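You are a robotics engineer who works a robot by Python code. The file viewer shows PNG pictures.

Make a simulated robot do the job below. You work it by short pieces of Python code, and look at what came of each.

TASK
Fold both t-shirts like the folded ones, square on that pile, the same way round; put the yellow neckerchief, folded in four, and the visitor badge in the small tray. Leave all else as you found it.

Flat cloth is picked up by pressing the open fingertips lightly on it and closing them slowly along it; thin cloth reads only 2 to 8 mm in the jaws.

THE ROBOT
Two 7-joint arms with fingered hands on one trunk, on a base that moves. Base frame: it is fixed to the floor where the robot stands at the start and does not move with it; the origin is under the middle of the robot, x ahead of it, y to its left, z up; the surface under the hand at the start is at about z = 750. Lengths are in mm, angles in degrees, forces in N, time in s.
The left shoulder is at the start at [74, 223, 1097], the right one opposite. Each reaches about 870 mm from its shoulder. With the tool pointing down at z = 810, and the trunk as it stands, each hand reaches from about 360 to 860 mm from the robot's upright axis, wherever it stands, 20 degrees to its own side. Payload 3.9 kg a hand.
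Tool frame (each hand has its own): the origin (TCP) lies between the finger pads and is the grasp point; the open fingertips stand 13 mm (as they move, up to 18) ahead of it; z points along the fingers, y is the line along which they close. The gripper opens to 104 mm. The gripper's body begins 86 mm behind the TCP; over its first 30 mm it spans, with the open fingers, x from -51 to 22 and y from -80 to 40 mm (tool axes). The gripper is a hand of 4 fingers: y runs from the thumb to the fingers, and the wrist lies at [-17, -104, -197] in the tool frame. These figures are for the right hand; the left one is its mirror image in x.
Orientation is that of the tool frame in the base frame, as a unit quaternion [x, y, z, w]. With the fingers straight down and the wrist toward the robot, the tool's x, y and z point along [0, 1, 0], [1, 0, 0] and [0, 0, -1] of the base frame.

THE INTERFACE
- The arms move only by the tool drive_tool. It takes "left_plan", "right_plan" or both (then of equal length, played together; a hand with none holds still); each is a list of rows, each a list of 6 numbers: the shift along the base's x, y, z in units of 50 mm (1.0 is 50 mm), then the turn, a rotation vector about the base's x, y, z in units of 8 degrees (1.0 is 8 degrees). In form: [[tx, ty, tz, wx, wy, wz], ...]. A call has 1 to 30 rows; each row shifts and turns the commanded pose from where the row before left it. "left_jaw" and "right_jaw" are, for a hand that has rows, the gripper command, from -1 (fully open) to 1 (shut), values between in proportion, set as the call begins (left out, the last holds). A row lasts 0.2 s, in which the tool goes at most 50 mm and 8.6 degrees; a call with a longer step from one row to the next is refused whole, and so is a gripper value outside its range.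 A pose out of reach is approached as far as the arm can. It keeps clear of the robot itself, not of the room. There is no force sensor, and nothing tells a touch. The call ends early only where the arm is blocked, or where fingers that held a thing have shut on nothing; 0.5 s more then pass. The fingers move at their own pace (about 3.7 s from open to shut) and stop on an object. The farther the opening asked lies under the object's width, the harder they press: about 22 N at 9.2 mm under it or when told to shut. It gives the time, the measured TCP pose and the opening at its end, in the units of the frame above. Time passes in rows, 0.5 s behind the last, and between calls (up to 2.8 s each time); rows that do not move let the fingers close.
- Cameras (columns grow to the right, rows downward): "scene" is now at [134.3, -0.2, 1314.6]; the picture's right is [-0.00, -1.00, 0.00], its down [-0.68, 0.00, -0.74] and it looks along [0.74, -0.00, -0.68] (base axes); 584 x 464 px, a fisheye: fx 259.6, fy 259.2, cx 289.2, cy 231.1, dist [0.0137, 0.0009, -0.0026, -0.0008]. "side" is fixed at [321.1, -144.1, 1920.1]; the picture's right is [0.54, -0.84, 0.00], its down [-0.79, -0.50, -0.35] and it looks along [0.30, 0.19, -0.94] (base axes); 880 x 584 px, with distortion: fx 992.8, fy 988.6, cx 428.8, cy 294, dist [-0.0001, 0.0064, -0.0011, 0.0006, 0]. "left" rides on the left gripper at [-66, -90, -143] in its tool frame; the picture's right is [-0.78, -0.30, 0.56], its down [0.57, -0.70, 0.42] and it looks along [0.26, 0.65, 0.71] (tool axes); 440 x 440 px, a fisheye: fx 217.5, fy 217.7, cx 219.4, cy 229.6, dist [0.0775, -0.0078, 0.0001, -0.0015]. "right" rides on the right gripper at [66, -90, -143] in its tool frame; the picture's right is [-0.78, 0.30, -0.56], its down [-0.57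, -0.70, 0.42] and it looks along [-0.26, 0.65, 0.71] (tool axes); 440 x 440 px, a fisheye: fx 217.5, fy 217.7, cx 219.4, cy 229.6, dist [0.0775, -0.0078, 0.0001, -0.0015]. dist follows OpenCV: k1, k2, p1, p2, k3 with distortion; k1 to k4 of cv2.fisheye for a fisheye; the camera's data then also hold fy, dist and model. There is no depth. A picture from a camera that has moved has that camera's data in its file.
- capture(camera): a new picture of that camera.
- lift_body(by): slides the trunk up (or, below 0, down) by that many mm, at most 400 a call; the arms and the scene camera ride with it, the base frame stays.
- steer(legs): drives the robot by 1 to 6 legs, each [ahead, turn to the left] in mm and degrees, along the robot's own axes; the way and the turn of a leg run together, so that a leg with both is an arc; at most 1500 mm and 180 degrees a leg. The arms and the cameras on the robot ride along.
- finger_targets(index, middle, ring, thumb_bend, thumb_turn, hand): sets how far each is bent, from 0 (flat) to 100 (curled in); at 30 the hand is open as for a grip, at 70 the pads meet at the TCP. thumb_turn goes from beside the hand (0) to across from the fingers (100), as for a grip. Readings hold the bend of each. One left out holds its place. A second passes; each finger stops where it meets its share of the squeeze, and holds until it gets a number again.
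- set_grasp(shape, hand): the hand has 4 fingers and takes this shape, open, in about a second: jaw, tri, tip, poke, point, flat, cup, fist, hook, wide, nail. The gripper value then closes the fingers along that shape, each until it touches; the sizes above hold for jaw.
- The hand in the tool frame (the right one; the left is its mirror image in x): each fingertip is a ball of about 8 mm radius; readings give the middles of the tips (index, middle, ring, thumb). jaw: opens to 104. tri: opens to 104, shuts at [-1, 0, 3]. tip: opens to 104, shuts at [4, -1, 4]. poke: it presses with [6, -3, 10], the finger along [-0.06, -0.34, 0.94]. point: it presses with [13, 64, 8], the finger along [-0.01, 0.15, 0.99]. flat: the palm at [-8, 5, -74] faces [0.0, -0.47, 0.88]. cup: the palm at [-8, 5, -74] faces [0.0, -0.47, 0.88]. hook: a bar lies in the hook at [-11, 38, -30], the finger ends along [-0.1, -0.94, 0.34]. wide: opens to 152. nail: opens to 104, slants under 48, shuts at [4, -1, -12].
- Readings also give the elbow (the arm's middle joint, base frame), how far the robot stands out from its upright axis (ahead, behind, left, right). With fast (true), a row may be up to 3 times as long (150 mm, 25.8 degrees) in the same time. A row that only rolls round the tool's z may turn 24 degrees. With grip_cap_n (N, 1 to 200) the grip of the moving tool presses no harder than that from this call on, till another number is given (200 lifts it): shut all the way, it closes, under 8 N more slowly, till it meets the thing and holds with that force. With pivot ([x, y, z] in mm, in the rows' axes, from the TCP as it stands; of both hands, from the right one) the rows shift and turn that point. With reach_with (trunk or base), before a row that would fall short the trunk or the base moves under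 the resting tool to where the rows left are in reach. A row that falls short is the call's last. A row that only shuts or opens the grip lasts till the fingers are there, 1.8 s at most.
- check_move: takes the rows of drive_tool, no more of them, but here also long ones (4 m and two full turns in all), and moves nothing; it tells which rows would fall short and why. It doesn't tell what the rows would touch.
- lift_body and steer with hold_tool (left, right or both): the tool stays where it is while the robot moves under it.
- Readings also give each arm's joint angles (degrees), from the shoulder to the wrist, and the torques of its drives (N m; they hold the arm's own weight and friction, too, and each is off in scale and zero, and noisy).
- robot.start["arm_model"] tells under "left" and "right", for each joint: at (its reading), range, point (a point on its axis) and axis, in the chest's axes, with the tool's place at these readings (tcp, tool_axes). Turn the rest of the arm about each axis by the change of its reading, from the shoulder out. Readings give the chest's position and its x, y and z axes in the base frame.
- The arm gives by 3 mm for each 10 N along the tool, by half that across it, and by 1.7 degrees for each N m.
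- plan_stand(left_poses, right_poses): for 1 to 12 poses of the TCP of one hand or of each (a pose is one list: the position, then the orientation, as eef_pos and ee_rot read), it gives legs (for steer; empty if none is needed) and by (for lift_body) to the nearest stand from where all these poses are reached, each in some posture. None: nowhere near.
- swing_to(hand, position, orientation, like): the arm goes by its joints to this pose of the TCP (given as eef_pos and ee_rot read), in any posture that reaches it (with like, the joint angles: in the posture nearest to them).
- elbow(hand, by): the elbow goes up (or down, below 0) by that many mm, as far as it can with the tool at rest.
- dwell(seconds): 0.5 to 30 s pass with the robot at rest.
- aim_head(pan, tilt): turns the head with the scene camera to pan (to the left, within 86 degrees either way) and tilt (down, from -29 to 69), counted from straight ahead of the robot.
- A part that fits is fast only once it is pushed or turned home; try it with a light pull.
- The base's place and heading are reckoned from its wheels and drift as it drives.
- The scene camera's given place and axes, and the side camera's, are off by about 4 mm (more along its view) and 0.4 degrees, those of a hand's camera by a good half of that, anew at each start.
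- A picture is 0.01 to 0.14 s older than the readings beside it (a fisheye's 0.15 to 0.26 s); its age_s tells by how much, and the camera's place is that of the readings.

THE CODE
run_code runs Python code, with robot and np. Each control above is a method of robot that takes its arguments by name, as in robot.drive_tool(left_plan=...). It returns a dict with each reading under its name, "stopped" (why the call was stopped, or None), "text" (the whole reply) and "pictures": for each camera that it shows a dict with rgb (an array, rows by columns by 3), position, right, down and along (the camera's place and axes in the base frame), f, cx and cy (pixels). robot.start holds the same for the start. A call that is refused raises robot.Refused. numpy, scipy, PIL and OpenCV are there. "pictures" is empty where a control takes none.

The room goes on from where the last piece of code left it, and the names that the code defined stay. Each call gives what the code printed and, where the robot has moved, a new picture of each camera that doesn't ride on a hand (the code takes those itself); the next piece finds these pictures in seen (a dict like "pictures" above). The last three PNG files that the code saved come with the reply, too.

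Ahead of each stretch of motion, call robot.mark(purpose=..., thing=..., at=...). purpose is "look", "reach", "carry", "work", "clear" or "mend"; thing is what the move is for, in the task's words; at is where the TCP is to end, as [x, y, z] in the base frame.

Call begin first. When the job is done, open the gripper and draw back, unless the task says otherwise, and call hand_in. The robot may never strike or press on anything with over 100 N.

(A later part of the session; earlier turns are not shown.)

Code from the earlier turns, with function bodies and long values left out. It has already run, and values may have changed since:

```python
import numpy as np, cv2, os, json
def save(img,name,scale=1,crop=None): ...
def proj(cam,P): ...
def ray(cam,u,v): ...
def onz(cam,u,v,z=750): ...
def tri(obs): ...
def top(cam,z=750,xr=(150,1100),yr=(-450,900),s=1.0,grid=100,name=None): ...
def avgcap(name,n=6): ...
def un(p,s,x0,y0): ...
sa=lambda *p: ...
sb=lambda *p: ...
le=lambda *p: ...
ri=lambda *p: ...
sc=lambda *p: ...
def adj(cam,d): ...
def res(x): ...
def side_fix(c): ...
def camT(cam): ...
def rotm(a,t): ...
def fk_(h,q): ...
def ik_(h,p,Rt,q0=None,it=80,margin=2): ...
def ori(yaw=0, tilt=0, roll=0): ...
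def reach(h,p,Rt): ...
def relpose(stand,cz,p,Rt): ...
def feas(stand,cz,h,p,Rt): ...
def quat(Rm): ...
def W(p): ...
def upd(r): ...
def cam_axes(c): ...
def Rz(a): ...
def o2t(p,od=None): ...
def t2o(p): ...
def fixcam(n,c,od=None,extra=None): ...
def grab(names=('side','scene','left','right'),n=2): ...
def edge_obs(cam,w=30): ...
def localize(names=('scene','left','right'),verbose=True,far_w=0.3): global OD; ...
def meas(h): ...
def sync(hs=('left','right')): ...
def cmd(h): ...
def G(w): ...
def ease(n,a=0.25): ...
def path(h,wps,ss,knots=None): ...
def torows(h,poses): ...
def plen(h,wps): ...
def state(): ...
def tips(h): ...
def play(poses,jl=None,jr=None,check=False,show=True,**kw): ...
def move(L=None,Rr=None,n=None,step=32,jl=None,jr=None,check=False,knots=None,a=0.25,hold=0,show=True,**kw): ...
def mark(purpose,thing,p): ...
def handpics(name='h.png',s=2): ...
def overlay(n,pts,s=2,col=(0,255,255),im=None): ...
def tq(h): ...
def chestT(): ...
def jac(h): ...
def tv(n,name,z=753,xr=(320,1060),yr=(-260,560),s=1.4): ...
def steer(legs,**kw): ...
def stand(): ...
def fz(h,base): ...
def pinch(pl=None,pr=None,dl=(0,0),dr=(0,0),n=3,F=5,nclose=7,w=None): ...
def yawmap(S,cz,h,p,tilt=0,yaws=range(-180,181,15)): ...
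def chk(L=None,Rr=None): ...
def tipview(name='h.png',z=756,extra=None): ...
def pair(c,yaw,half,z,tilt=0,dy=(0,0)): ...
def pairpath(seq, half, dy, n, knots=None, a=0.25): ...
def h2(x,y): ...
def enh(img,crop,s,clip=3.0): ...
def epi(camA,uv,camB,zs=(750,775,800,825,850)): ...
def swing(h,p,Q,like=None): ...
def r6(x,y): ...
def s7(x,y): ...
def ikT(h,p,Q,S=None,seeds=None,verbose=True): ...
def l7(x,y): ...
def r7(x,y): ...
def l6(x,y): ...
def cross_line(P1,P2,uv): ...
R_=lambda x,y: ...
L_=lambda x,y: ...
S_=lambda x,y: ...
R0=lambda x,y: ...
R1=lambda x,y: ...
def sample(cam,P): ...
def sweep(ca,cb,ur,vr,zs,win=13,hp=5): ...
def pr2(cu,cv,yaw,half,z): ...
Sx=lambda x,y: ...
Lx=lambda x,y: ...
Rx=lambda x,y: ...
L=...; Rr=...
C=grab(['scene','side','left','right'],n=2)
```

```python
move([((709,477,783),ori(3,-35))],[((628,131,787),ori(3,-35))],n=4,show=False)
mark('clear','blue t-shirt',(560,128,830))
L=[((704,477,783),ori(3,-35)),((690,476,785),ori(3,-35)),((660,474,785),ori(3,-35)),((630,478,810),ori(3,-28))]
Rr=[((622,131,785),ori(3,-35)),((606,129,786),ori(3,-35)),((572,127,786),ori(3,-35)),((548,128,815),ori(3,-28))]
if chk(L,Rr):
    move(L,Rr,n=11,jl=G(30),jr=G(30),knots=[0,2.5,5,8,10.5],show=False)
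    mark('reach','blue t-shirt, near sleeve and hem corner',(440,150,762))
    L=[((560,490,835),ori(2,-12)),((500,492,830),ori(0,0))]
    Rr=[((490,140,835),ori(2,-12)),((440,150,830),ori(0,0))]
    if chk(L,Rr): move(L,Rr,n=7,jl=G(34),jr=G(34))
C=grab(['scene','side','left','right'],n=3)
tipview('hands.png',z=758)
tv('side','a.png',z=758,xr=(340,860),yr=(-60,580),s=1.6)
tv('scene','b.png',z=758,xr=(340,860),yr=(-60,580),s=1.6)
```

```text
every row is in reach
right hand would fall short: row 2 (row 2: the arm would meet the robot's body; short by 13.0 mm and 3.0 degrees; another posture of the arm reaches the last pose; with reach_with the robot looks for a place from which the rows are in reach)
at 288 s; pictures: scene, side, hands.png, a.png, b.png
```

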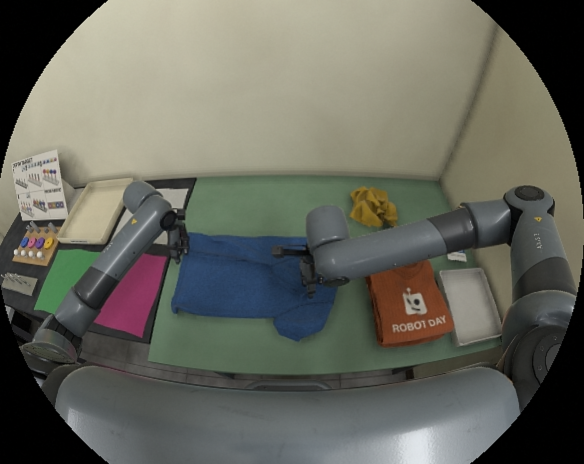

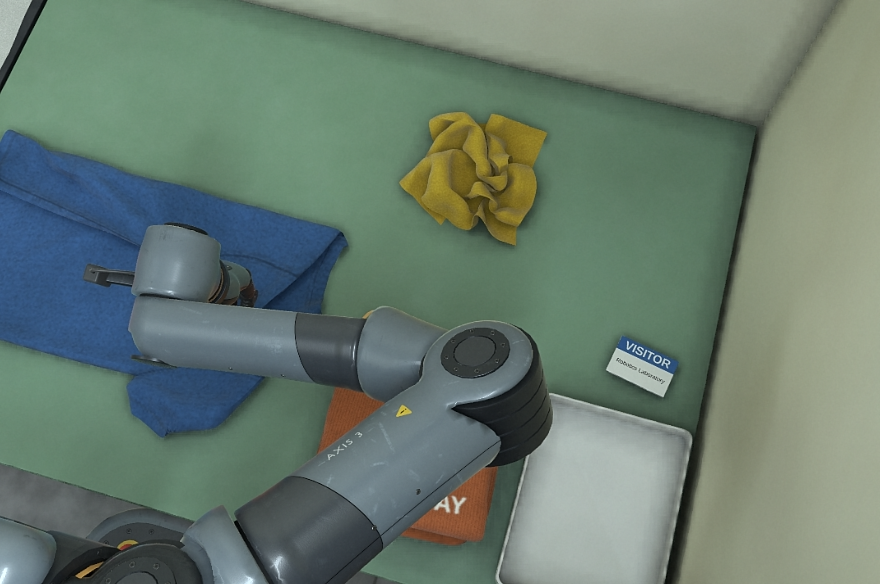

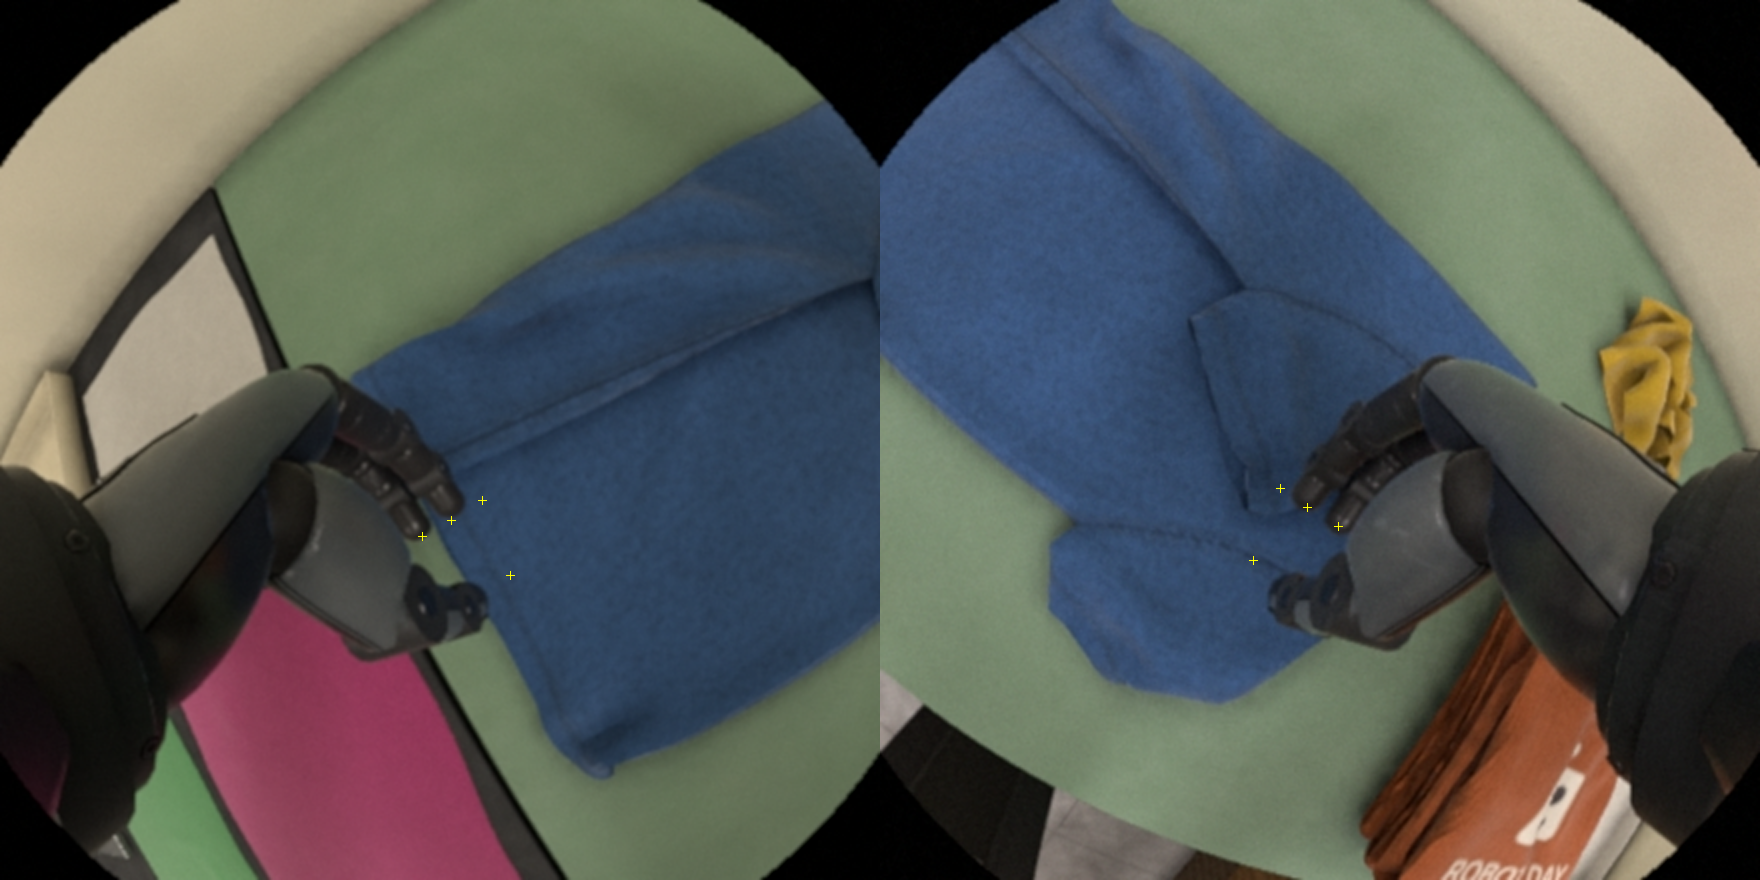

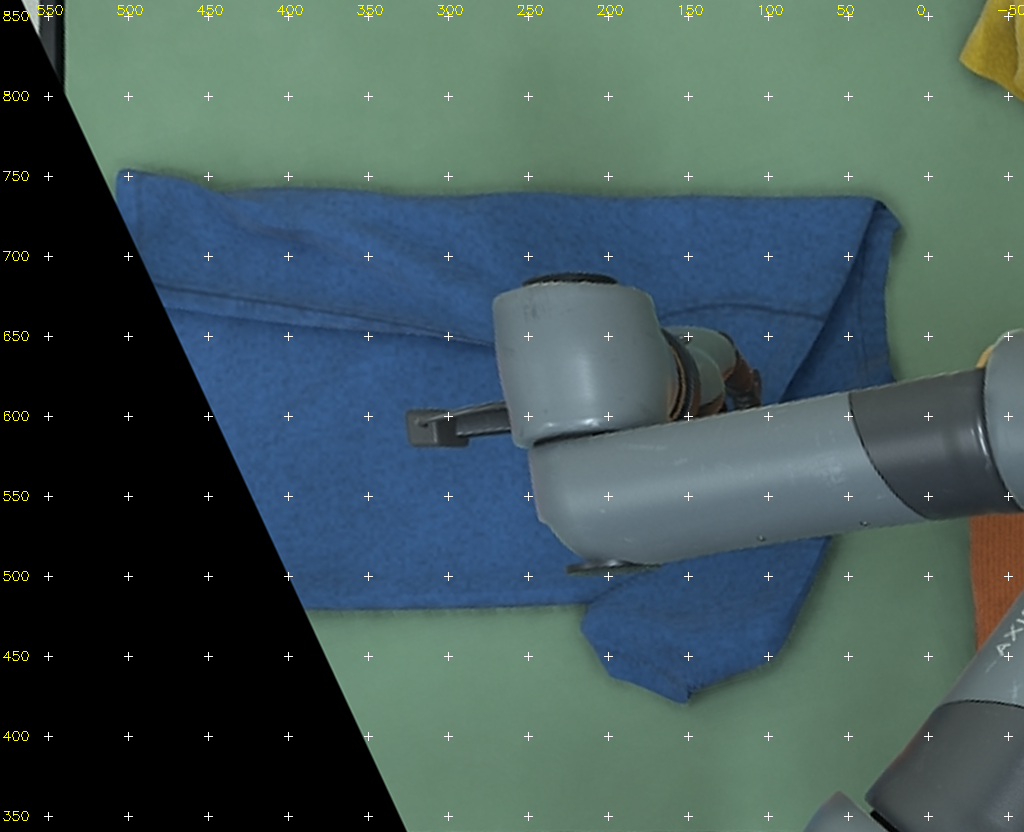

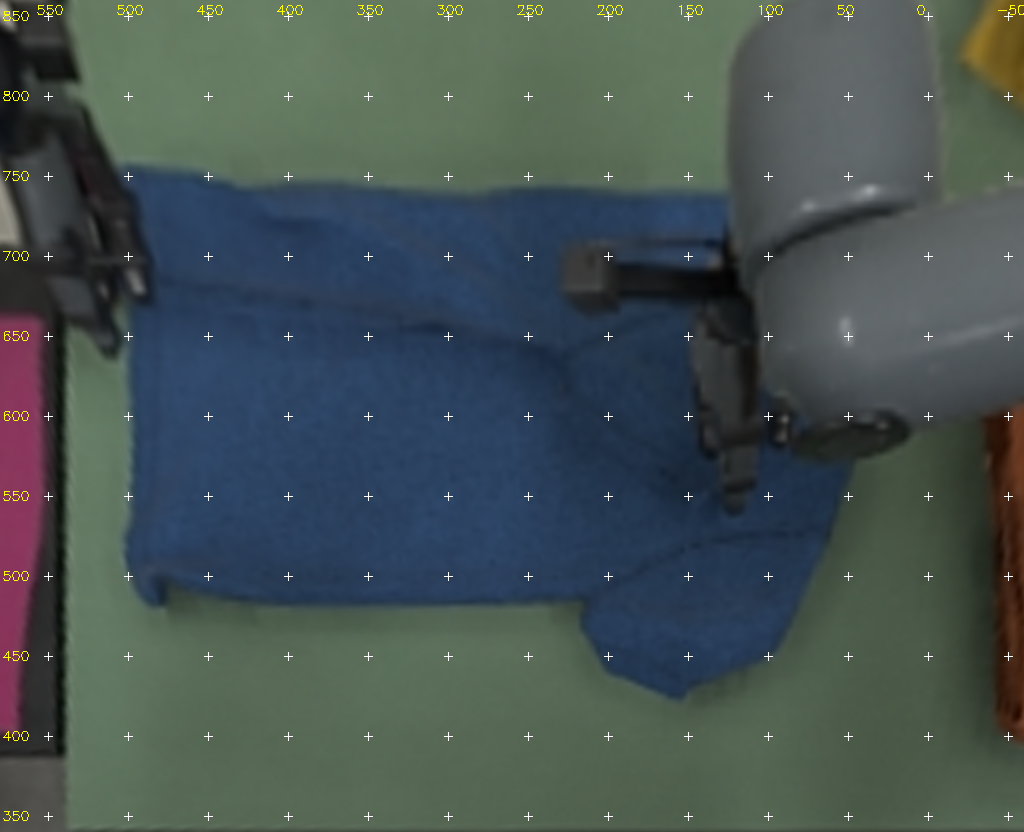

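```python
mark('mend','blue t-shirt, far side fold',(714,135,769))
Rr=[((610,132,815),ori(2,-12)),((655,135,795),ori(2,0)),((662,135,769.5),ori(2,0))]
R2=[((714,137,769.5),ori(2,0))]
if chk(None,Rr+R2):
    move(None,Rr,n=8,show=False)
    move(None,R2,n=7)
C=grab(['scene','side','left','right'],n=3)
handpics('hands.png')
tv('side','a.png',z=758,xr=(340,860),yr=(-60,580),s=1.6)
tv('scene','b.png',z=758,xr=(340,860),yr=(-60,580),s=1.6)
```

```text
every row is in reach
left [629.5 477.6 810.2] err [-0.5 -0.4  0.2] rot err 0.2 w 31.3 q [12.1, 49.8, -22.3, 110.2, 45.9, -89.9, 35.7] tq [11.53, 7.85, 6.99, 5.0, -0.9, 0.17, 0.0]
right [713.8 137.2 770.8] err [-0.2  0.2  1.3] rot err 0.1 w 29.2 q [66.9, 43.2, -100.7, 101.5, 23.6, -57.8, 102.2] tq [12.74, 3.14, 6.41, 2.06, -1.08, -0.08, 0.11]
at 292 s; pictures: scene, side, hands.png, a.png, b.png
```

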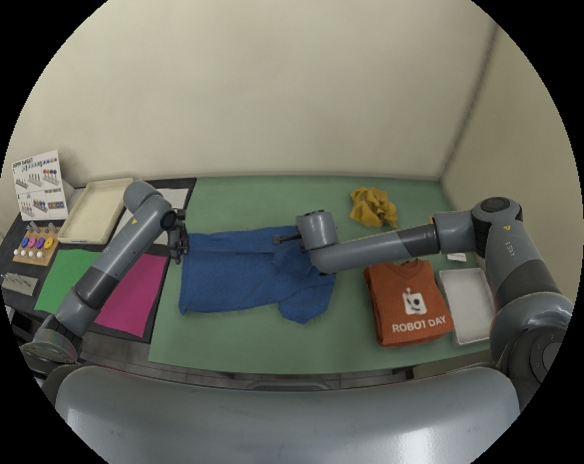

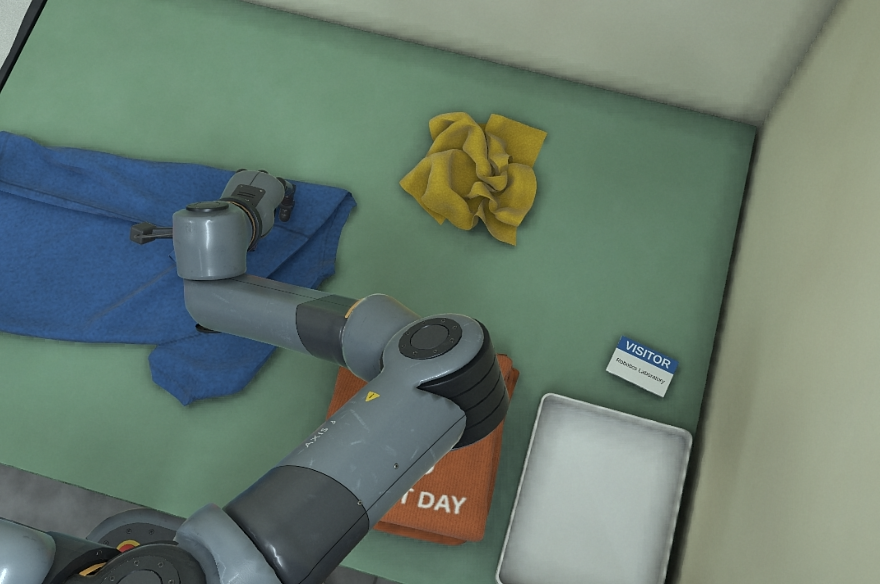

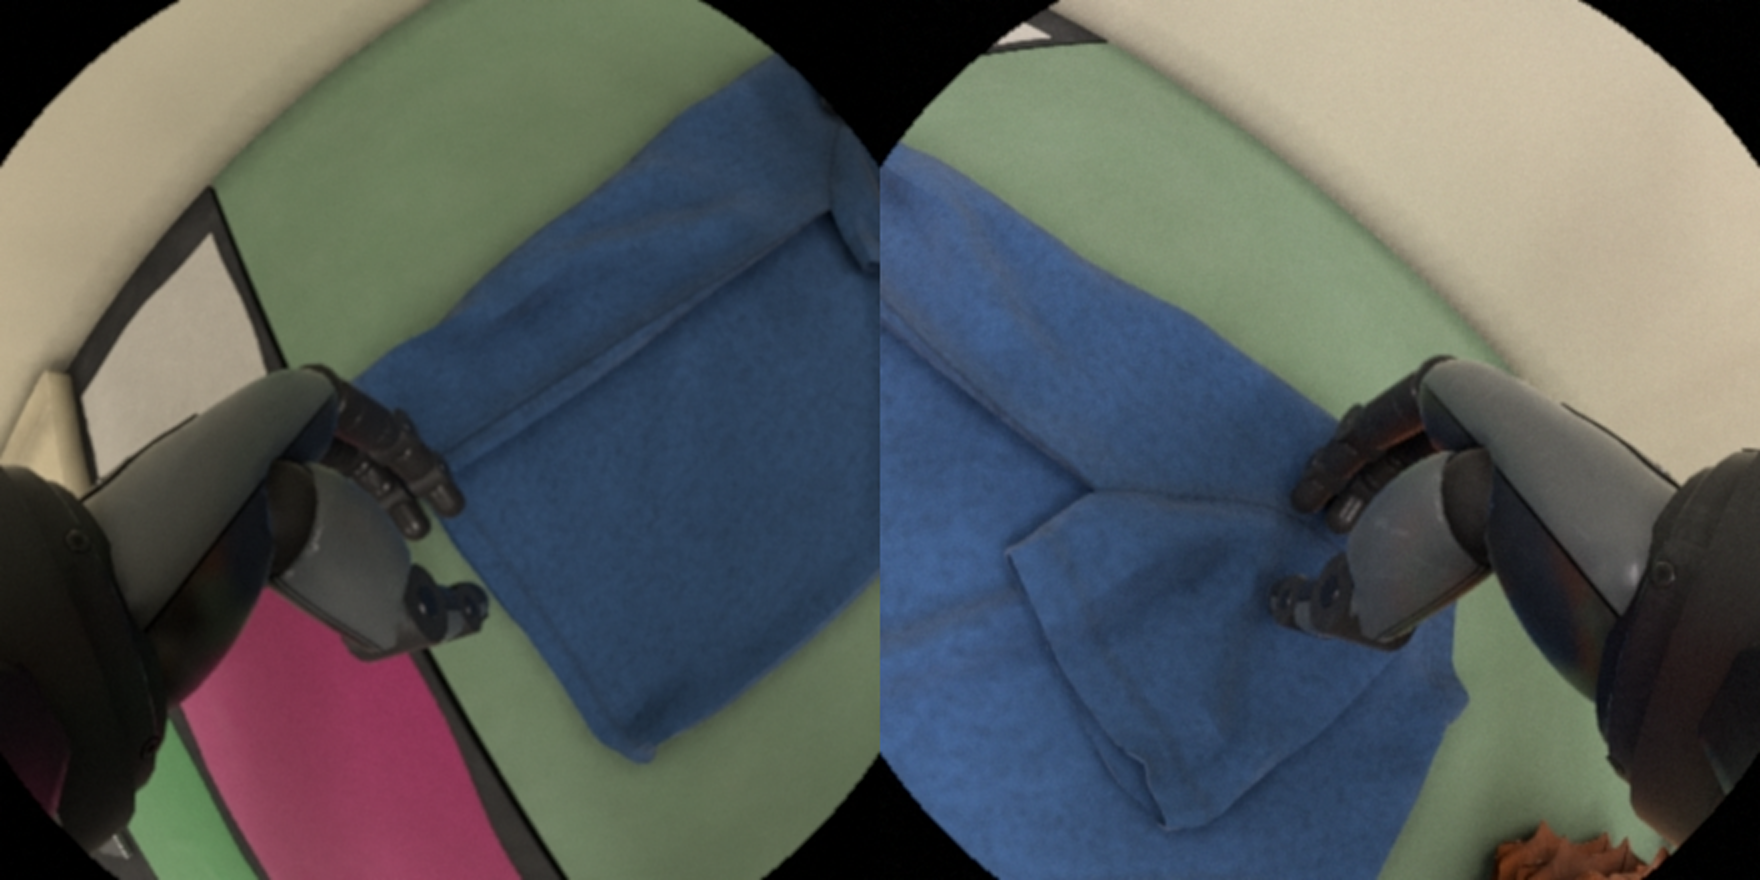

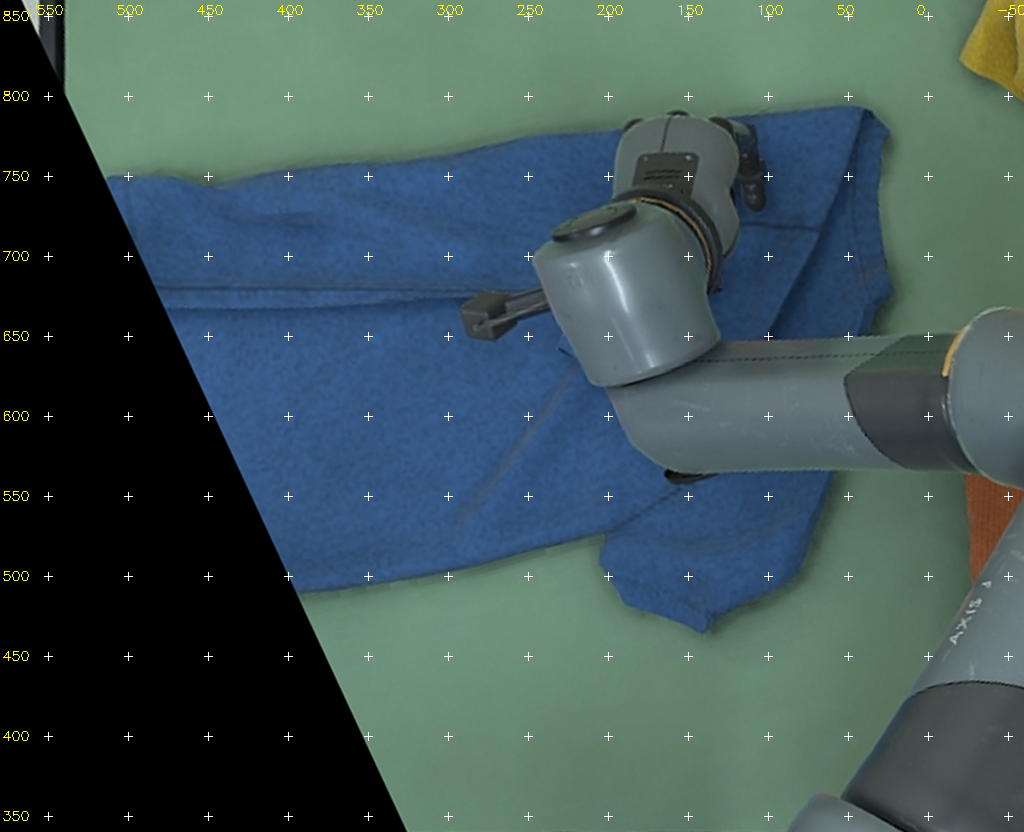

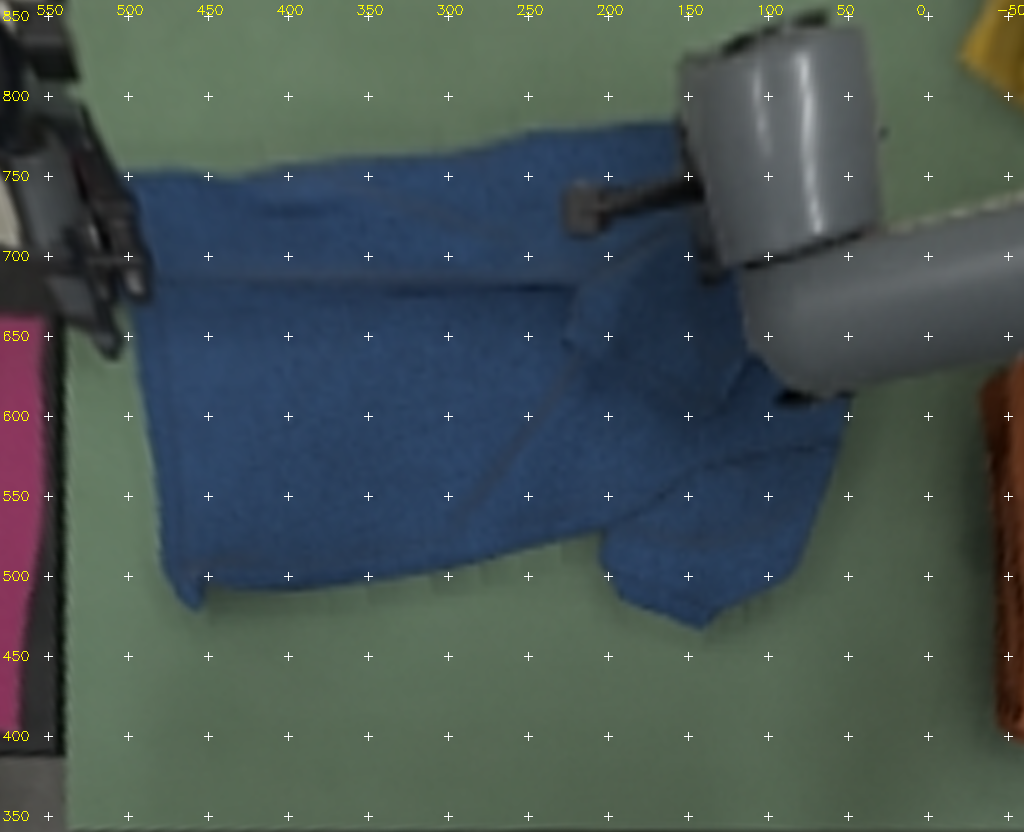

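```python
C0=grab(['right'],n=8)
save(enh(C0['right']['rgb'],(40,230,260,440),5),'r0.png')
mark('mend','blue t-shirt, far sleeve',(612,142,770))
move(None,[((706,138,792),ori(2,0)),((655,142,812),ori(8,0)),((615,145,802),ori(12,0))],n=7)
C=grab(['scene','side','left','right'],n=8)
tipview('hands.png',z=758)
save(enh(C['right']['rgb'],(60,170,280,380),5),'r1.png')
U,V,Z,Sc=sweep(C0['right'],C['right'],(560,700),(100,240),np.arange(748,790,1.))
print('     '+' '.join('%7d'%v for v in V[0,::10]))
for i in range(0,U.shape[0],10):
    print('%4d '%U[i,0]+' '.join('%3d(%2d)'%(Z[i,j],Sc[i,j]*100) for j in range(0,U.shape[1],10)))
```

```text
left [630.  477.7 810. ] err [-0.  -0.3  0. ] rot err 0.2 w 31.3 q [12.1, 49.8, -22.2, 110.2, 46.0, -89.9, 35.7] tq [11.15, 7.91, 6.9, 5.08, -0.93, 0.21, 0.0]
right [615.2 144.9 801.8] err [ 0.2 -0.1 -0.2] rot err 0.3 w 29.2 q [66.1, 52.1, -103.5, 122.7, 15.4, -63.2, 101.7] tq [11.63, 3.51, 6.88, 4.07, -1.46, -0.01, 0.02]
         240     230     220     210     200     190     180     170     160     150     140     130     120     110
 700 765(69) 765(63) 765(55) 765(48) 766(76) 766(82) 766(56) 771(50) 783(29) 785(34) 789(46) 788(48) 785(67) 785(73)
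 690 768(90) 767(88) 767(80) 768(53) 767(69) 766(69) 769(53) 772(16) 789(-14) 788( 1) 748(24) 789(39) 757(44) 789(31)
 680 769(91) 768(89) 767(86) 768(66) 770(60) 770(68) 774(73) 775(20) 748( 7) 777(-16) 768(34) 778(24) 775(20) 769(23)
 670 757(70) 767(65) 768(80) 769(76) 770(40) 771(73) 769(62) 760(36) 759( 6) 774( 5) 768(41) 777(29) 776(23) 780(24)
 660 766(43) 770(54) 771(70) 771(67) 769(75) 770(84) 770(68) 761(50) 760(10) 777(25) 771(34) 781(30) 756(19) 748(15)
 650 756(37) 773(50) 773(70) 771(85) 771(82) 770(68) 761(68) 761(60) 761(20) 786(31) 748(10) 788(10) 757( 6) 764(16)
 640 757(65) 772(63) 771(84) 771(91) 771(82) 764(69) 761(82) 761(78) 761(64) 787(23) 748(21) 789(29) 789(22) 789( 8)
 630 757(60) 772(47) 771(76) 771(81) 770(60) 762(73) 762(81) 762(77) 761(79) 761(44) 789( 9) 789(55) 788(47) 770(22)
 620 770(60) 770(43) 771(51) 772(39) 756(57) 761(83) 762(89) 762(75) 761(43) 762(35) 781(31) 777(60) 776(53) 770(20)
 610 768(36) 770(45) 768(53) 758(61) 757(79) 760(72) 762(74) 762(56) 763(40) 766(51) 764(44) 780(35) 777(27) 748(21)
 600 782(14) 774(17) 758(29) 757(68) 757(76) 757(69) 757(67) 758(58) 762(42) 765(78) 765(69) 764(48) 760(20) 774(29)
 590 748(10) 748( 0) 756(34) 758(75) 758(69) 758(64) 757(75) 757(71) 757(59) 759(49) 762(38) 764(33) 762(33) 754(48)
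 580 748( 5) 765(19) 758(27) 783(33) 759(52) 758(61) 757(72) 757(56) 757(44) 759(45) 760(53) 755(49) 754(67) 754(76)
 570 771(16) 786(21) 765(25) 766(39) 769(23) 758(32) 757(50) 758(53) 758(67) 758(46) 760(37) 755(43) 755(53) 755(55)
at 293 s; pictures: scene, side, r0.png, hands.png, r1.png
```

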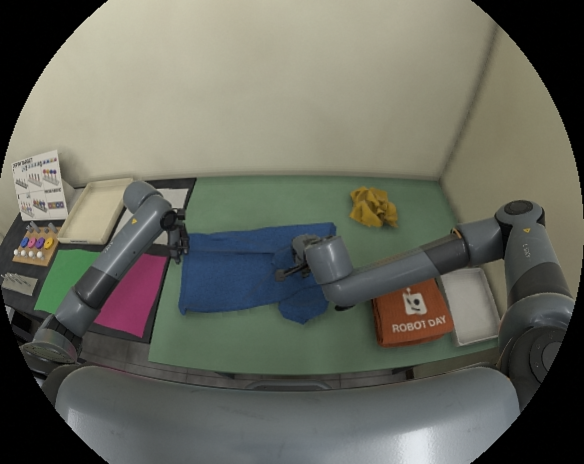

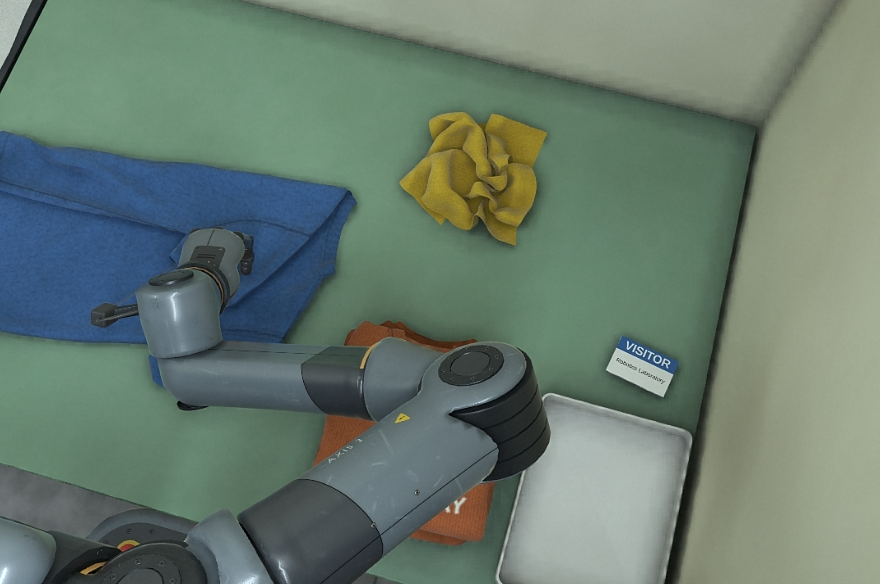

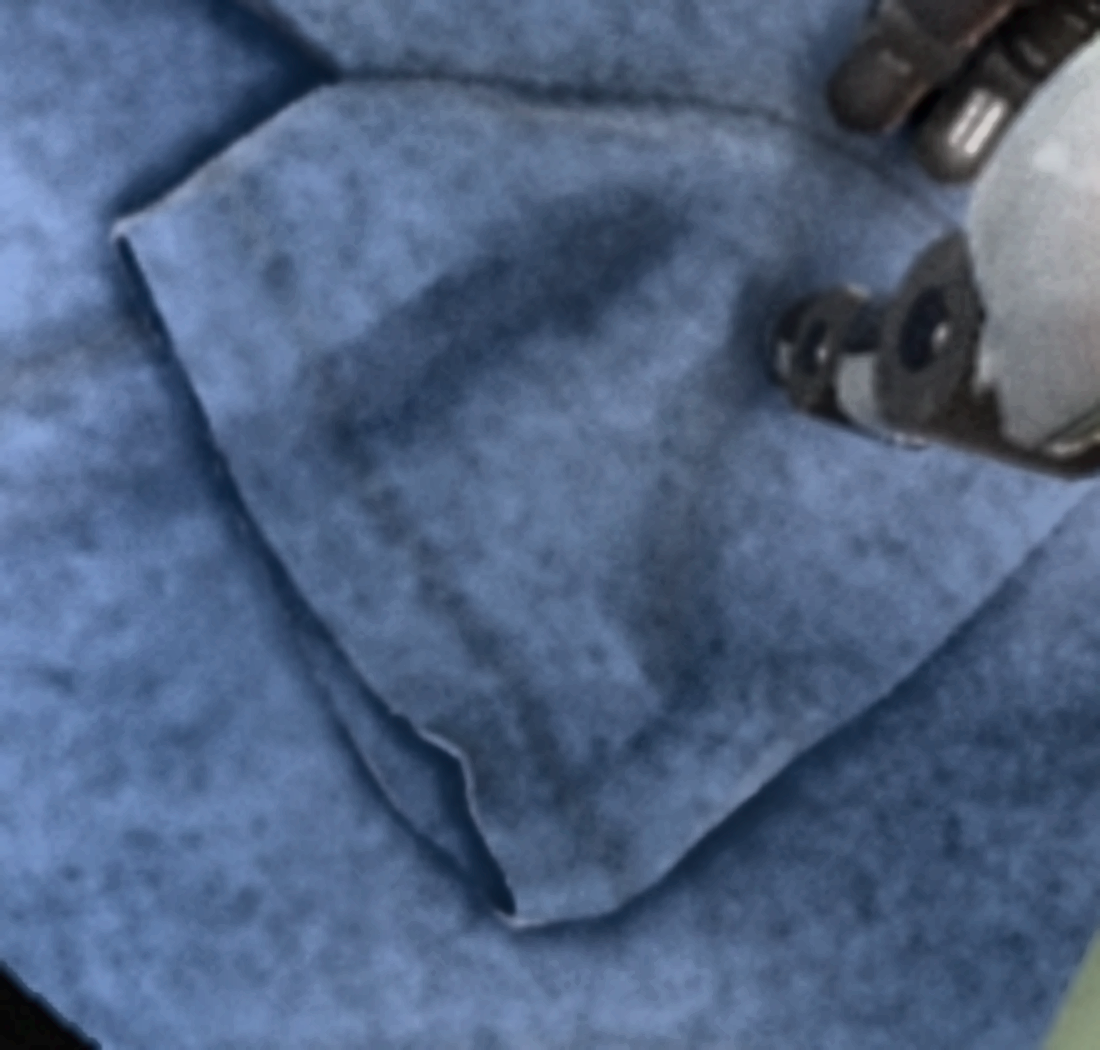

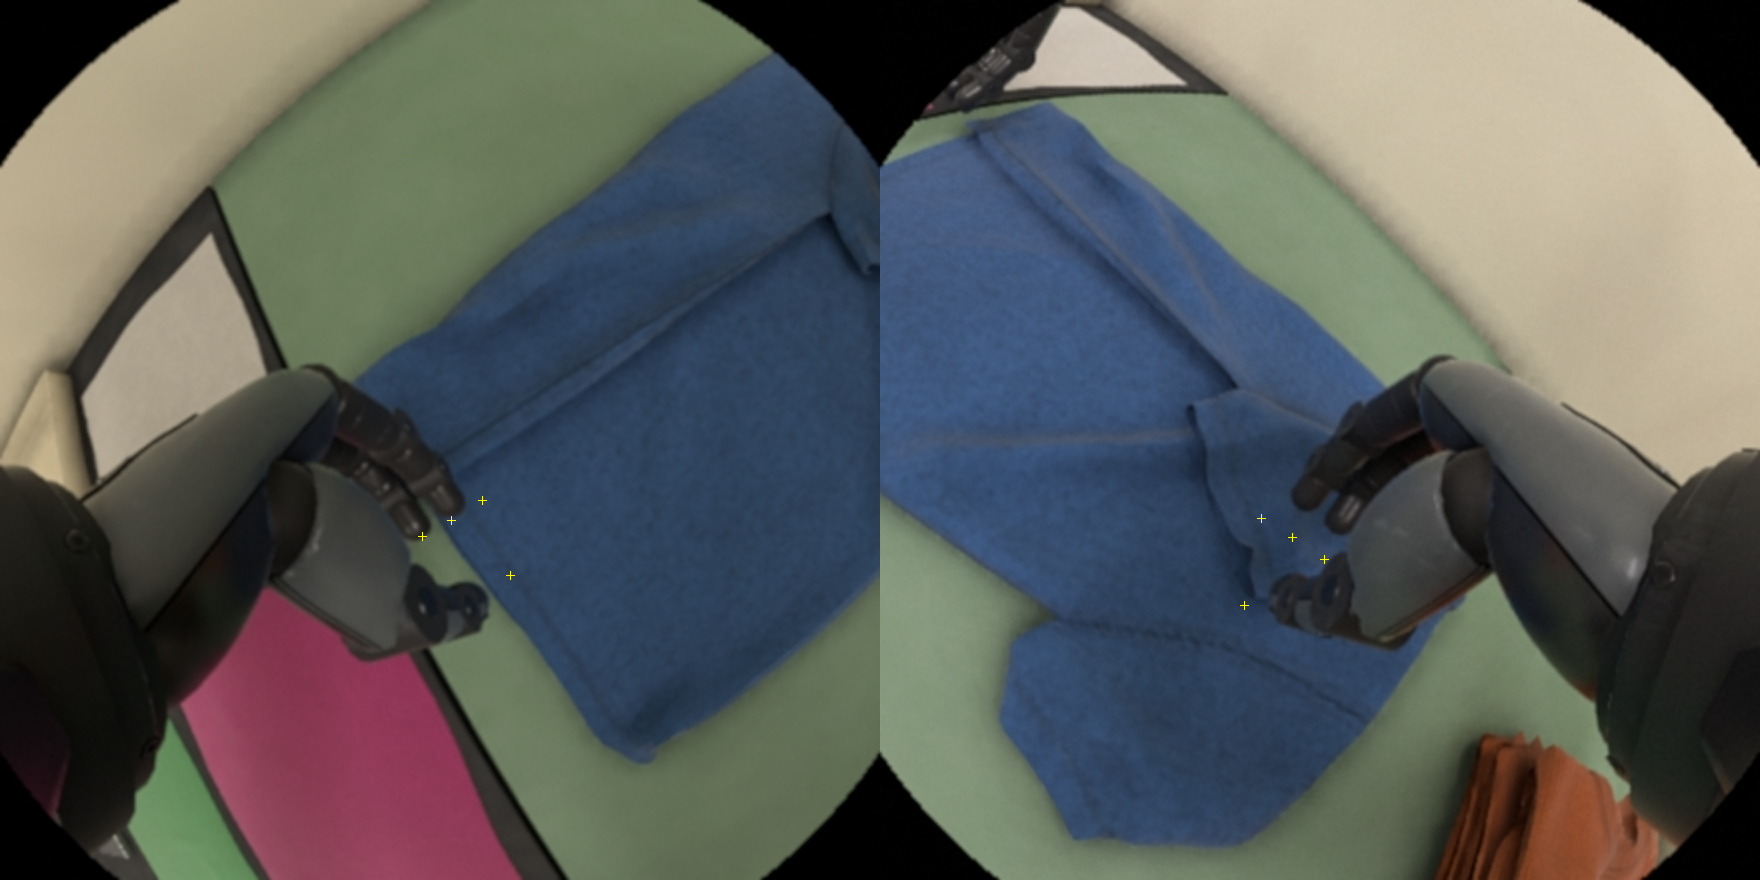

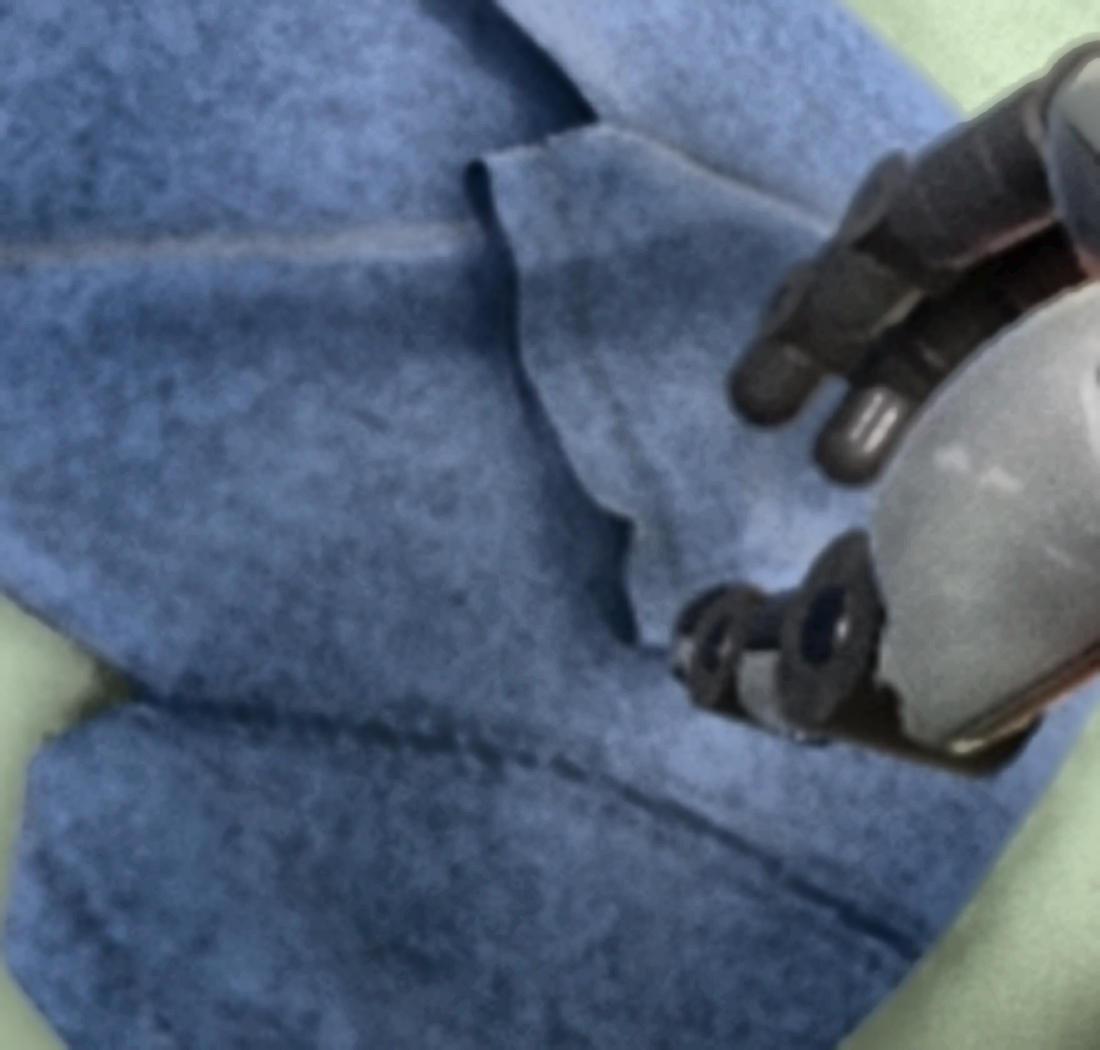

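```python
move(None,[((613,143,772),ori(12,4))],n=4,jr=G(36),show=False)
move(None,[((613,143,772),ori(12,4))],n=1,jr=1,hold=7,show=False)
move(None,[((618,143,792),ori(11,2)),((655,143,832),ori(8,-3))],n=5)
C=grab(['scene','side','left','right'],n=3)
handpics('hands.png')
```

```text
left [630.  477.8 809.8] err [ 0.  -0.2 -0.2] rot err 0.2 w 31.3 q [12.1, 49.8, -22.2, 110.3, 46.0, -90.0, 35.8] tq [11.35, 7.8, 6.92, 4.95, -0.89, 0.16, 0.01]
right [656.1 142.7 831.6] err [ 1.1 -0.3 -0.4] rot err 0.2 w 0.0 q [71.7, 52.0, -99.5, 119.6, 29.1, -62.8, 97.7] tq [13.22, 2.66, 7.64, 2.69, -1.52, -0.09, 0.12]
at 300 s; pictures: scene, side, hands.png
```

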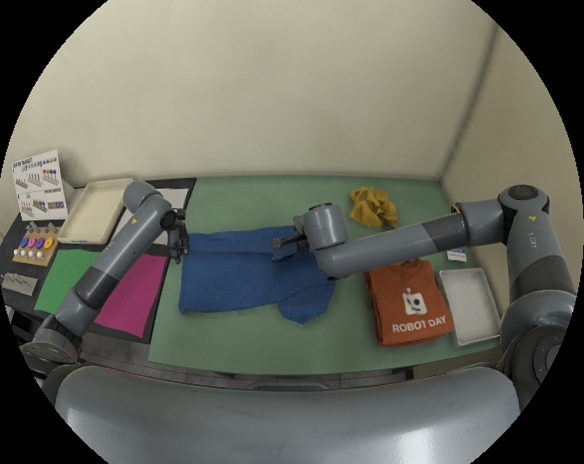

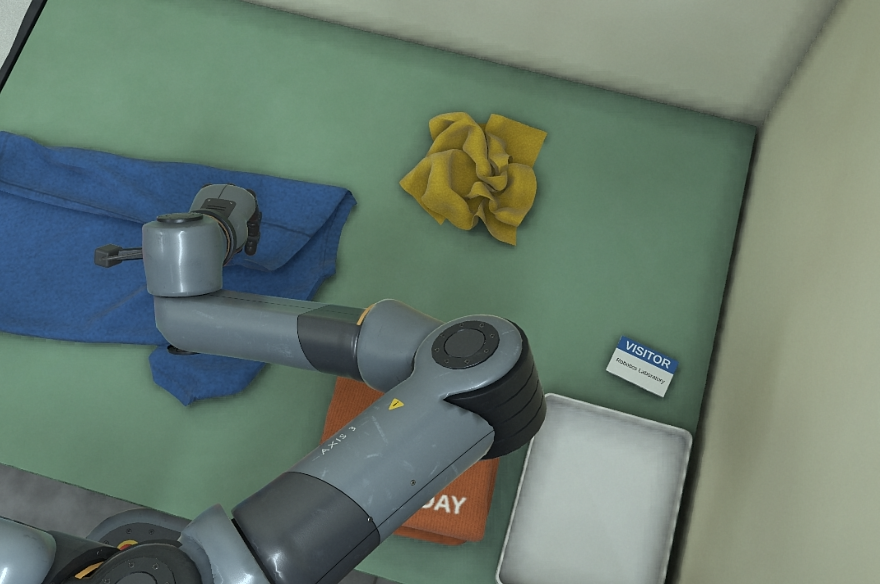

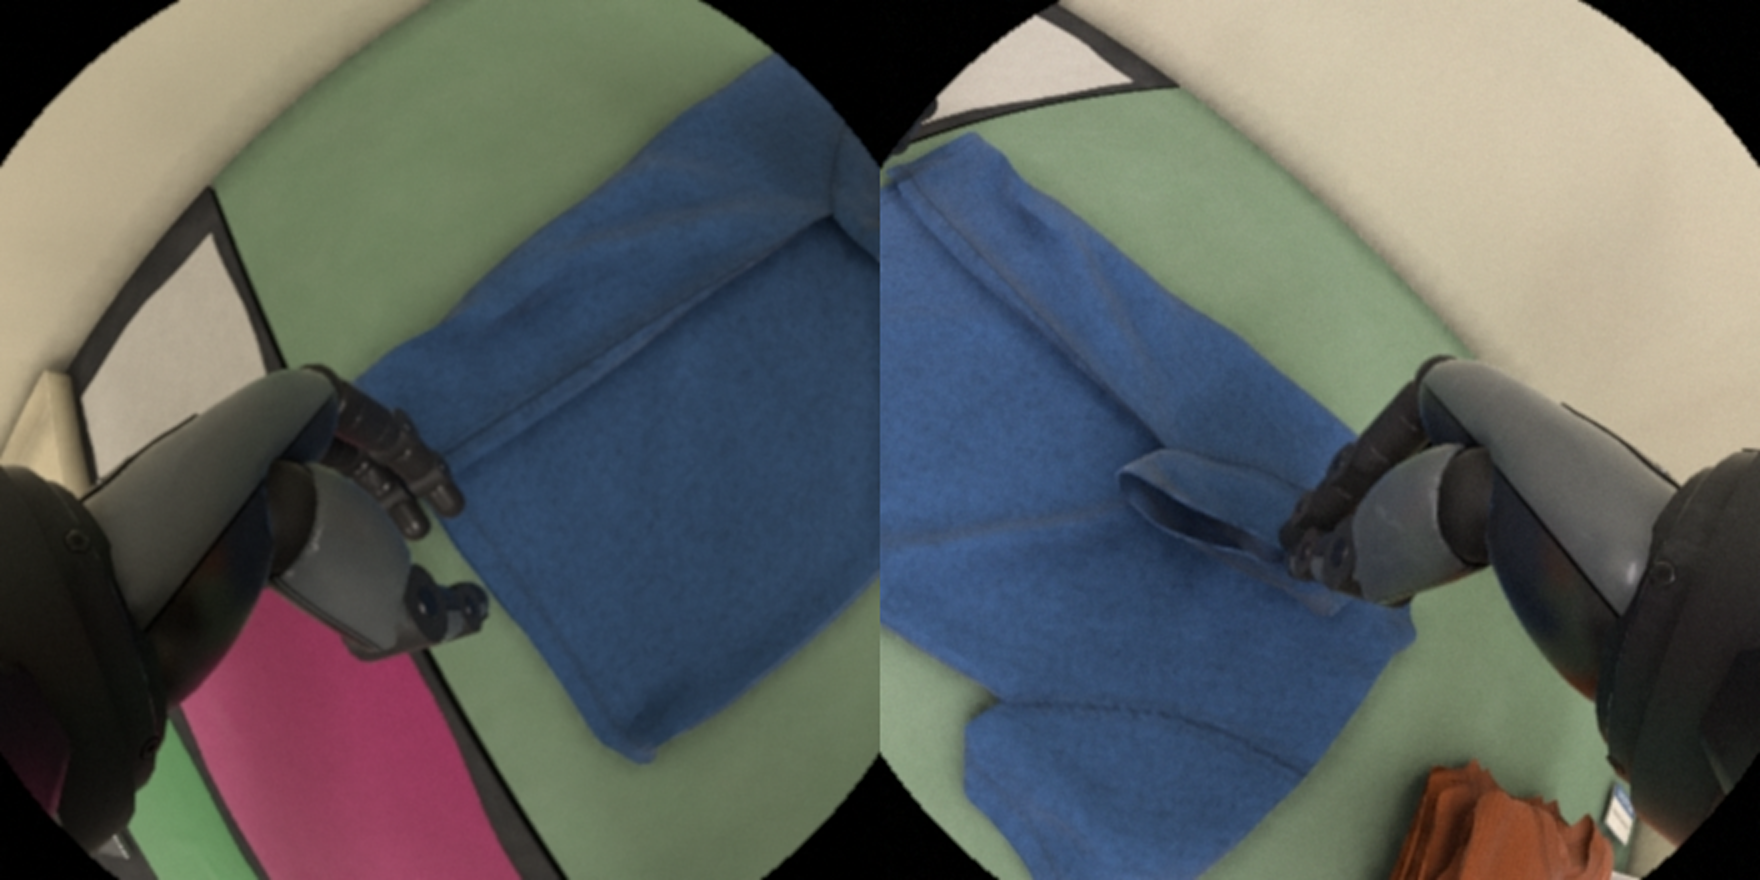

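```python
mark('mend','blue t-shirt, far side fold',(850,152,880))
Rr=[((720,146,895),ori(6,-5)),((790,150,940),ori(4,-4)),((828,152,918),ori(4,-2)),((852,154,884),ori(4,0))]
if chk(None,Rr):
    move(None,Rr,n=12)
C=grab(['scene','side','left','right'],n=3)
handpics('hands.png')
tv('side','a.png',z=758,xr=(440,960),yr=(-60,580),s=1.6)
tv('scene','b.png',z=758,xr=(440,960),yr=(-60,580),s=1.6)
```

```text
every row is in reach
left [629.9 477.5 809.9] err [-0.1 -0.5 -0.1] rot err 0.2 w 31.3 q [12.3, 50.3, -22.8, 110.1, 46.3, -89.3, 36.1] tq [11.23, 7.8, 6.99, 5.0, -0.9, 0.15, 0.01]
right [852.5 153.6 883.4] err [ 0.5 -0.4 -0.6] rot err 0.1 w 0.0 q [80.6, 35.8, -93.8, 79.8, 51.5, -51.2, 76.9] tq [17.9, 4.27, 8.27, -0.12, -1.49, 0.32, 0.07]
at 303 s; pictures: scene, side, hands.png, a.png, b.png
```

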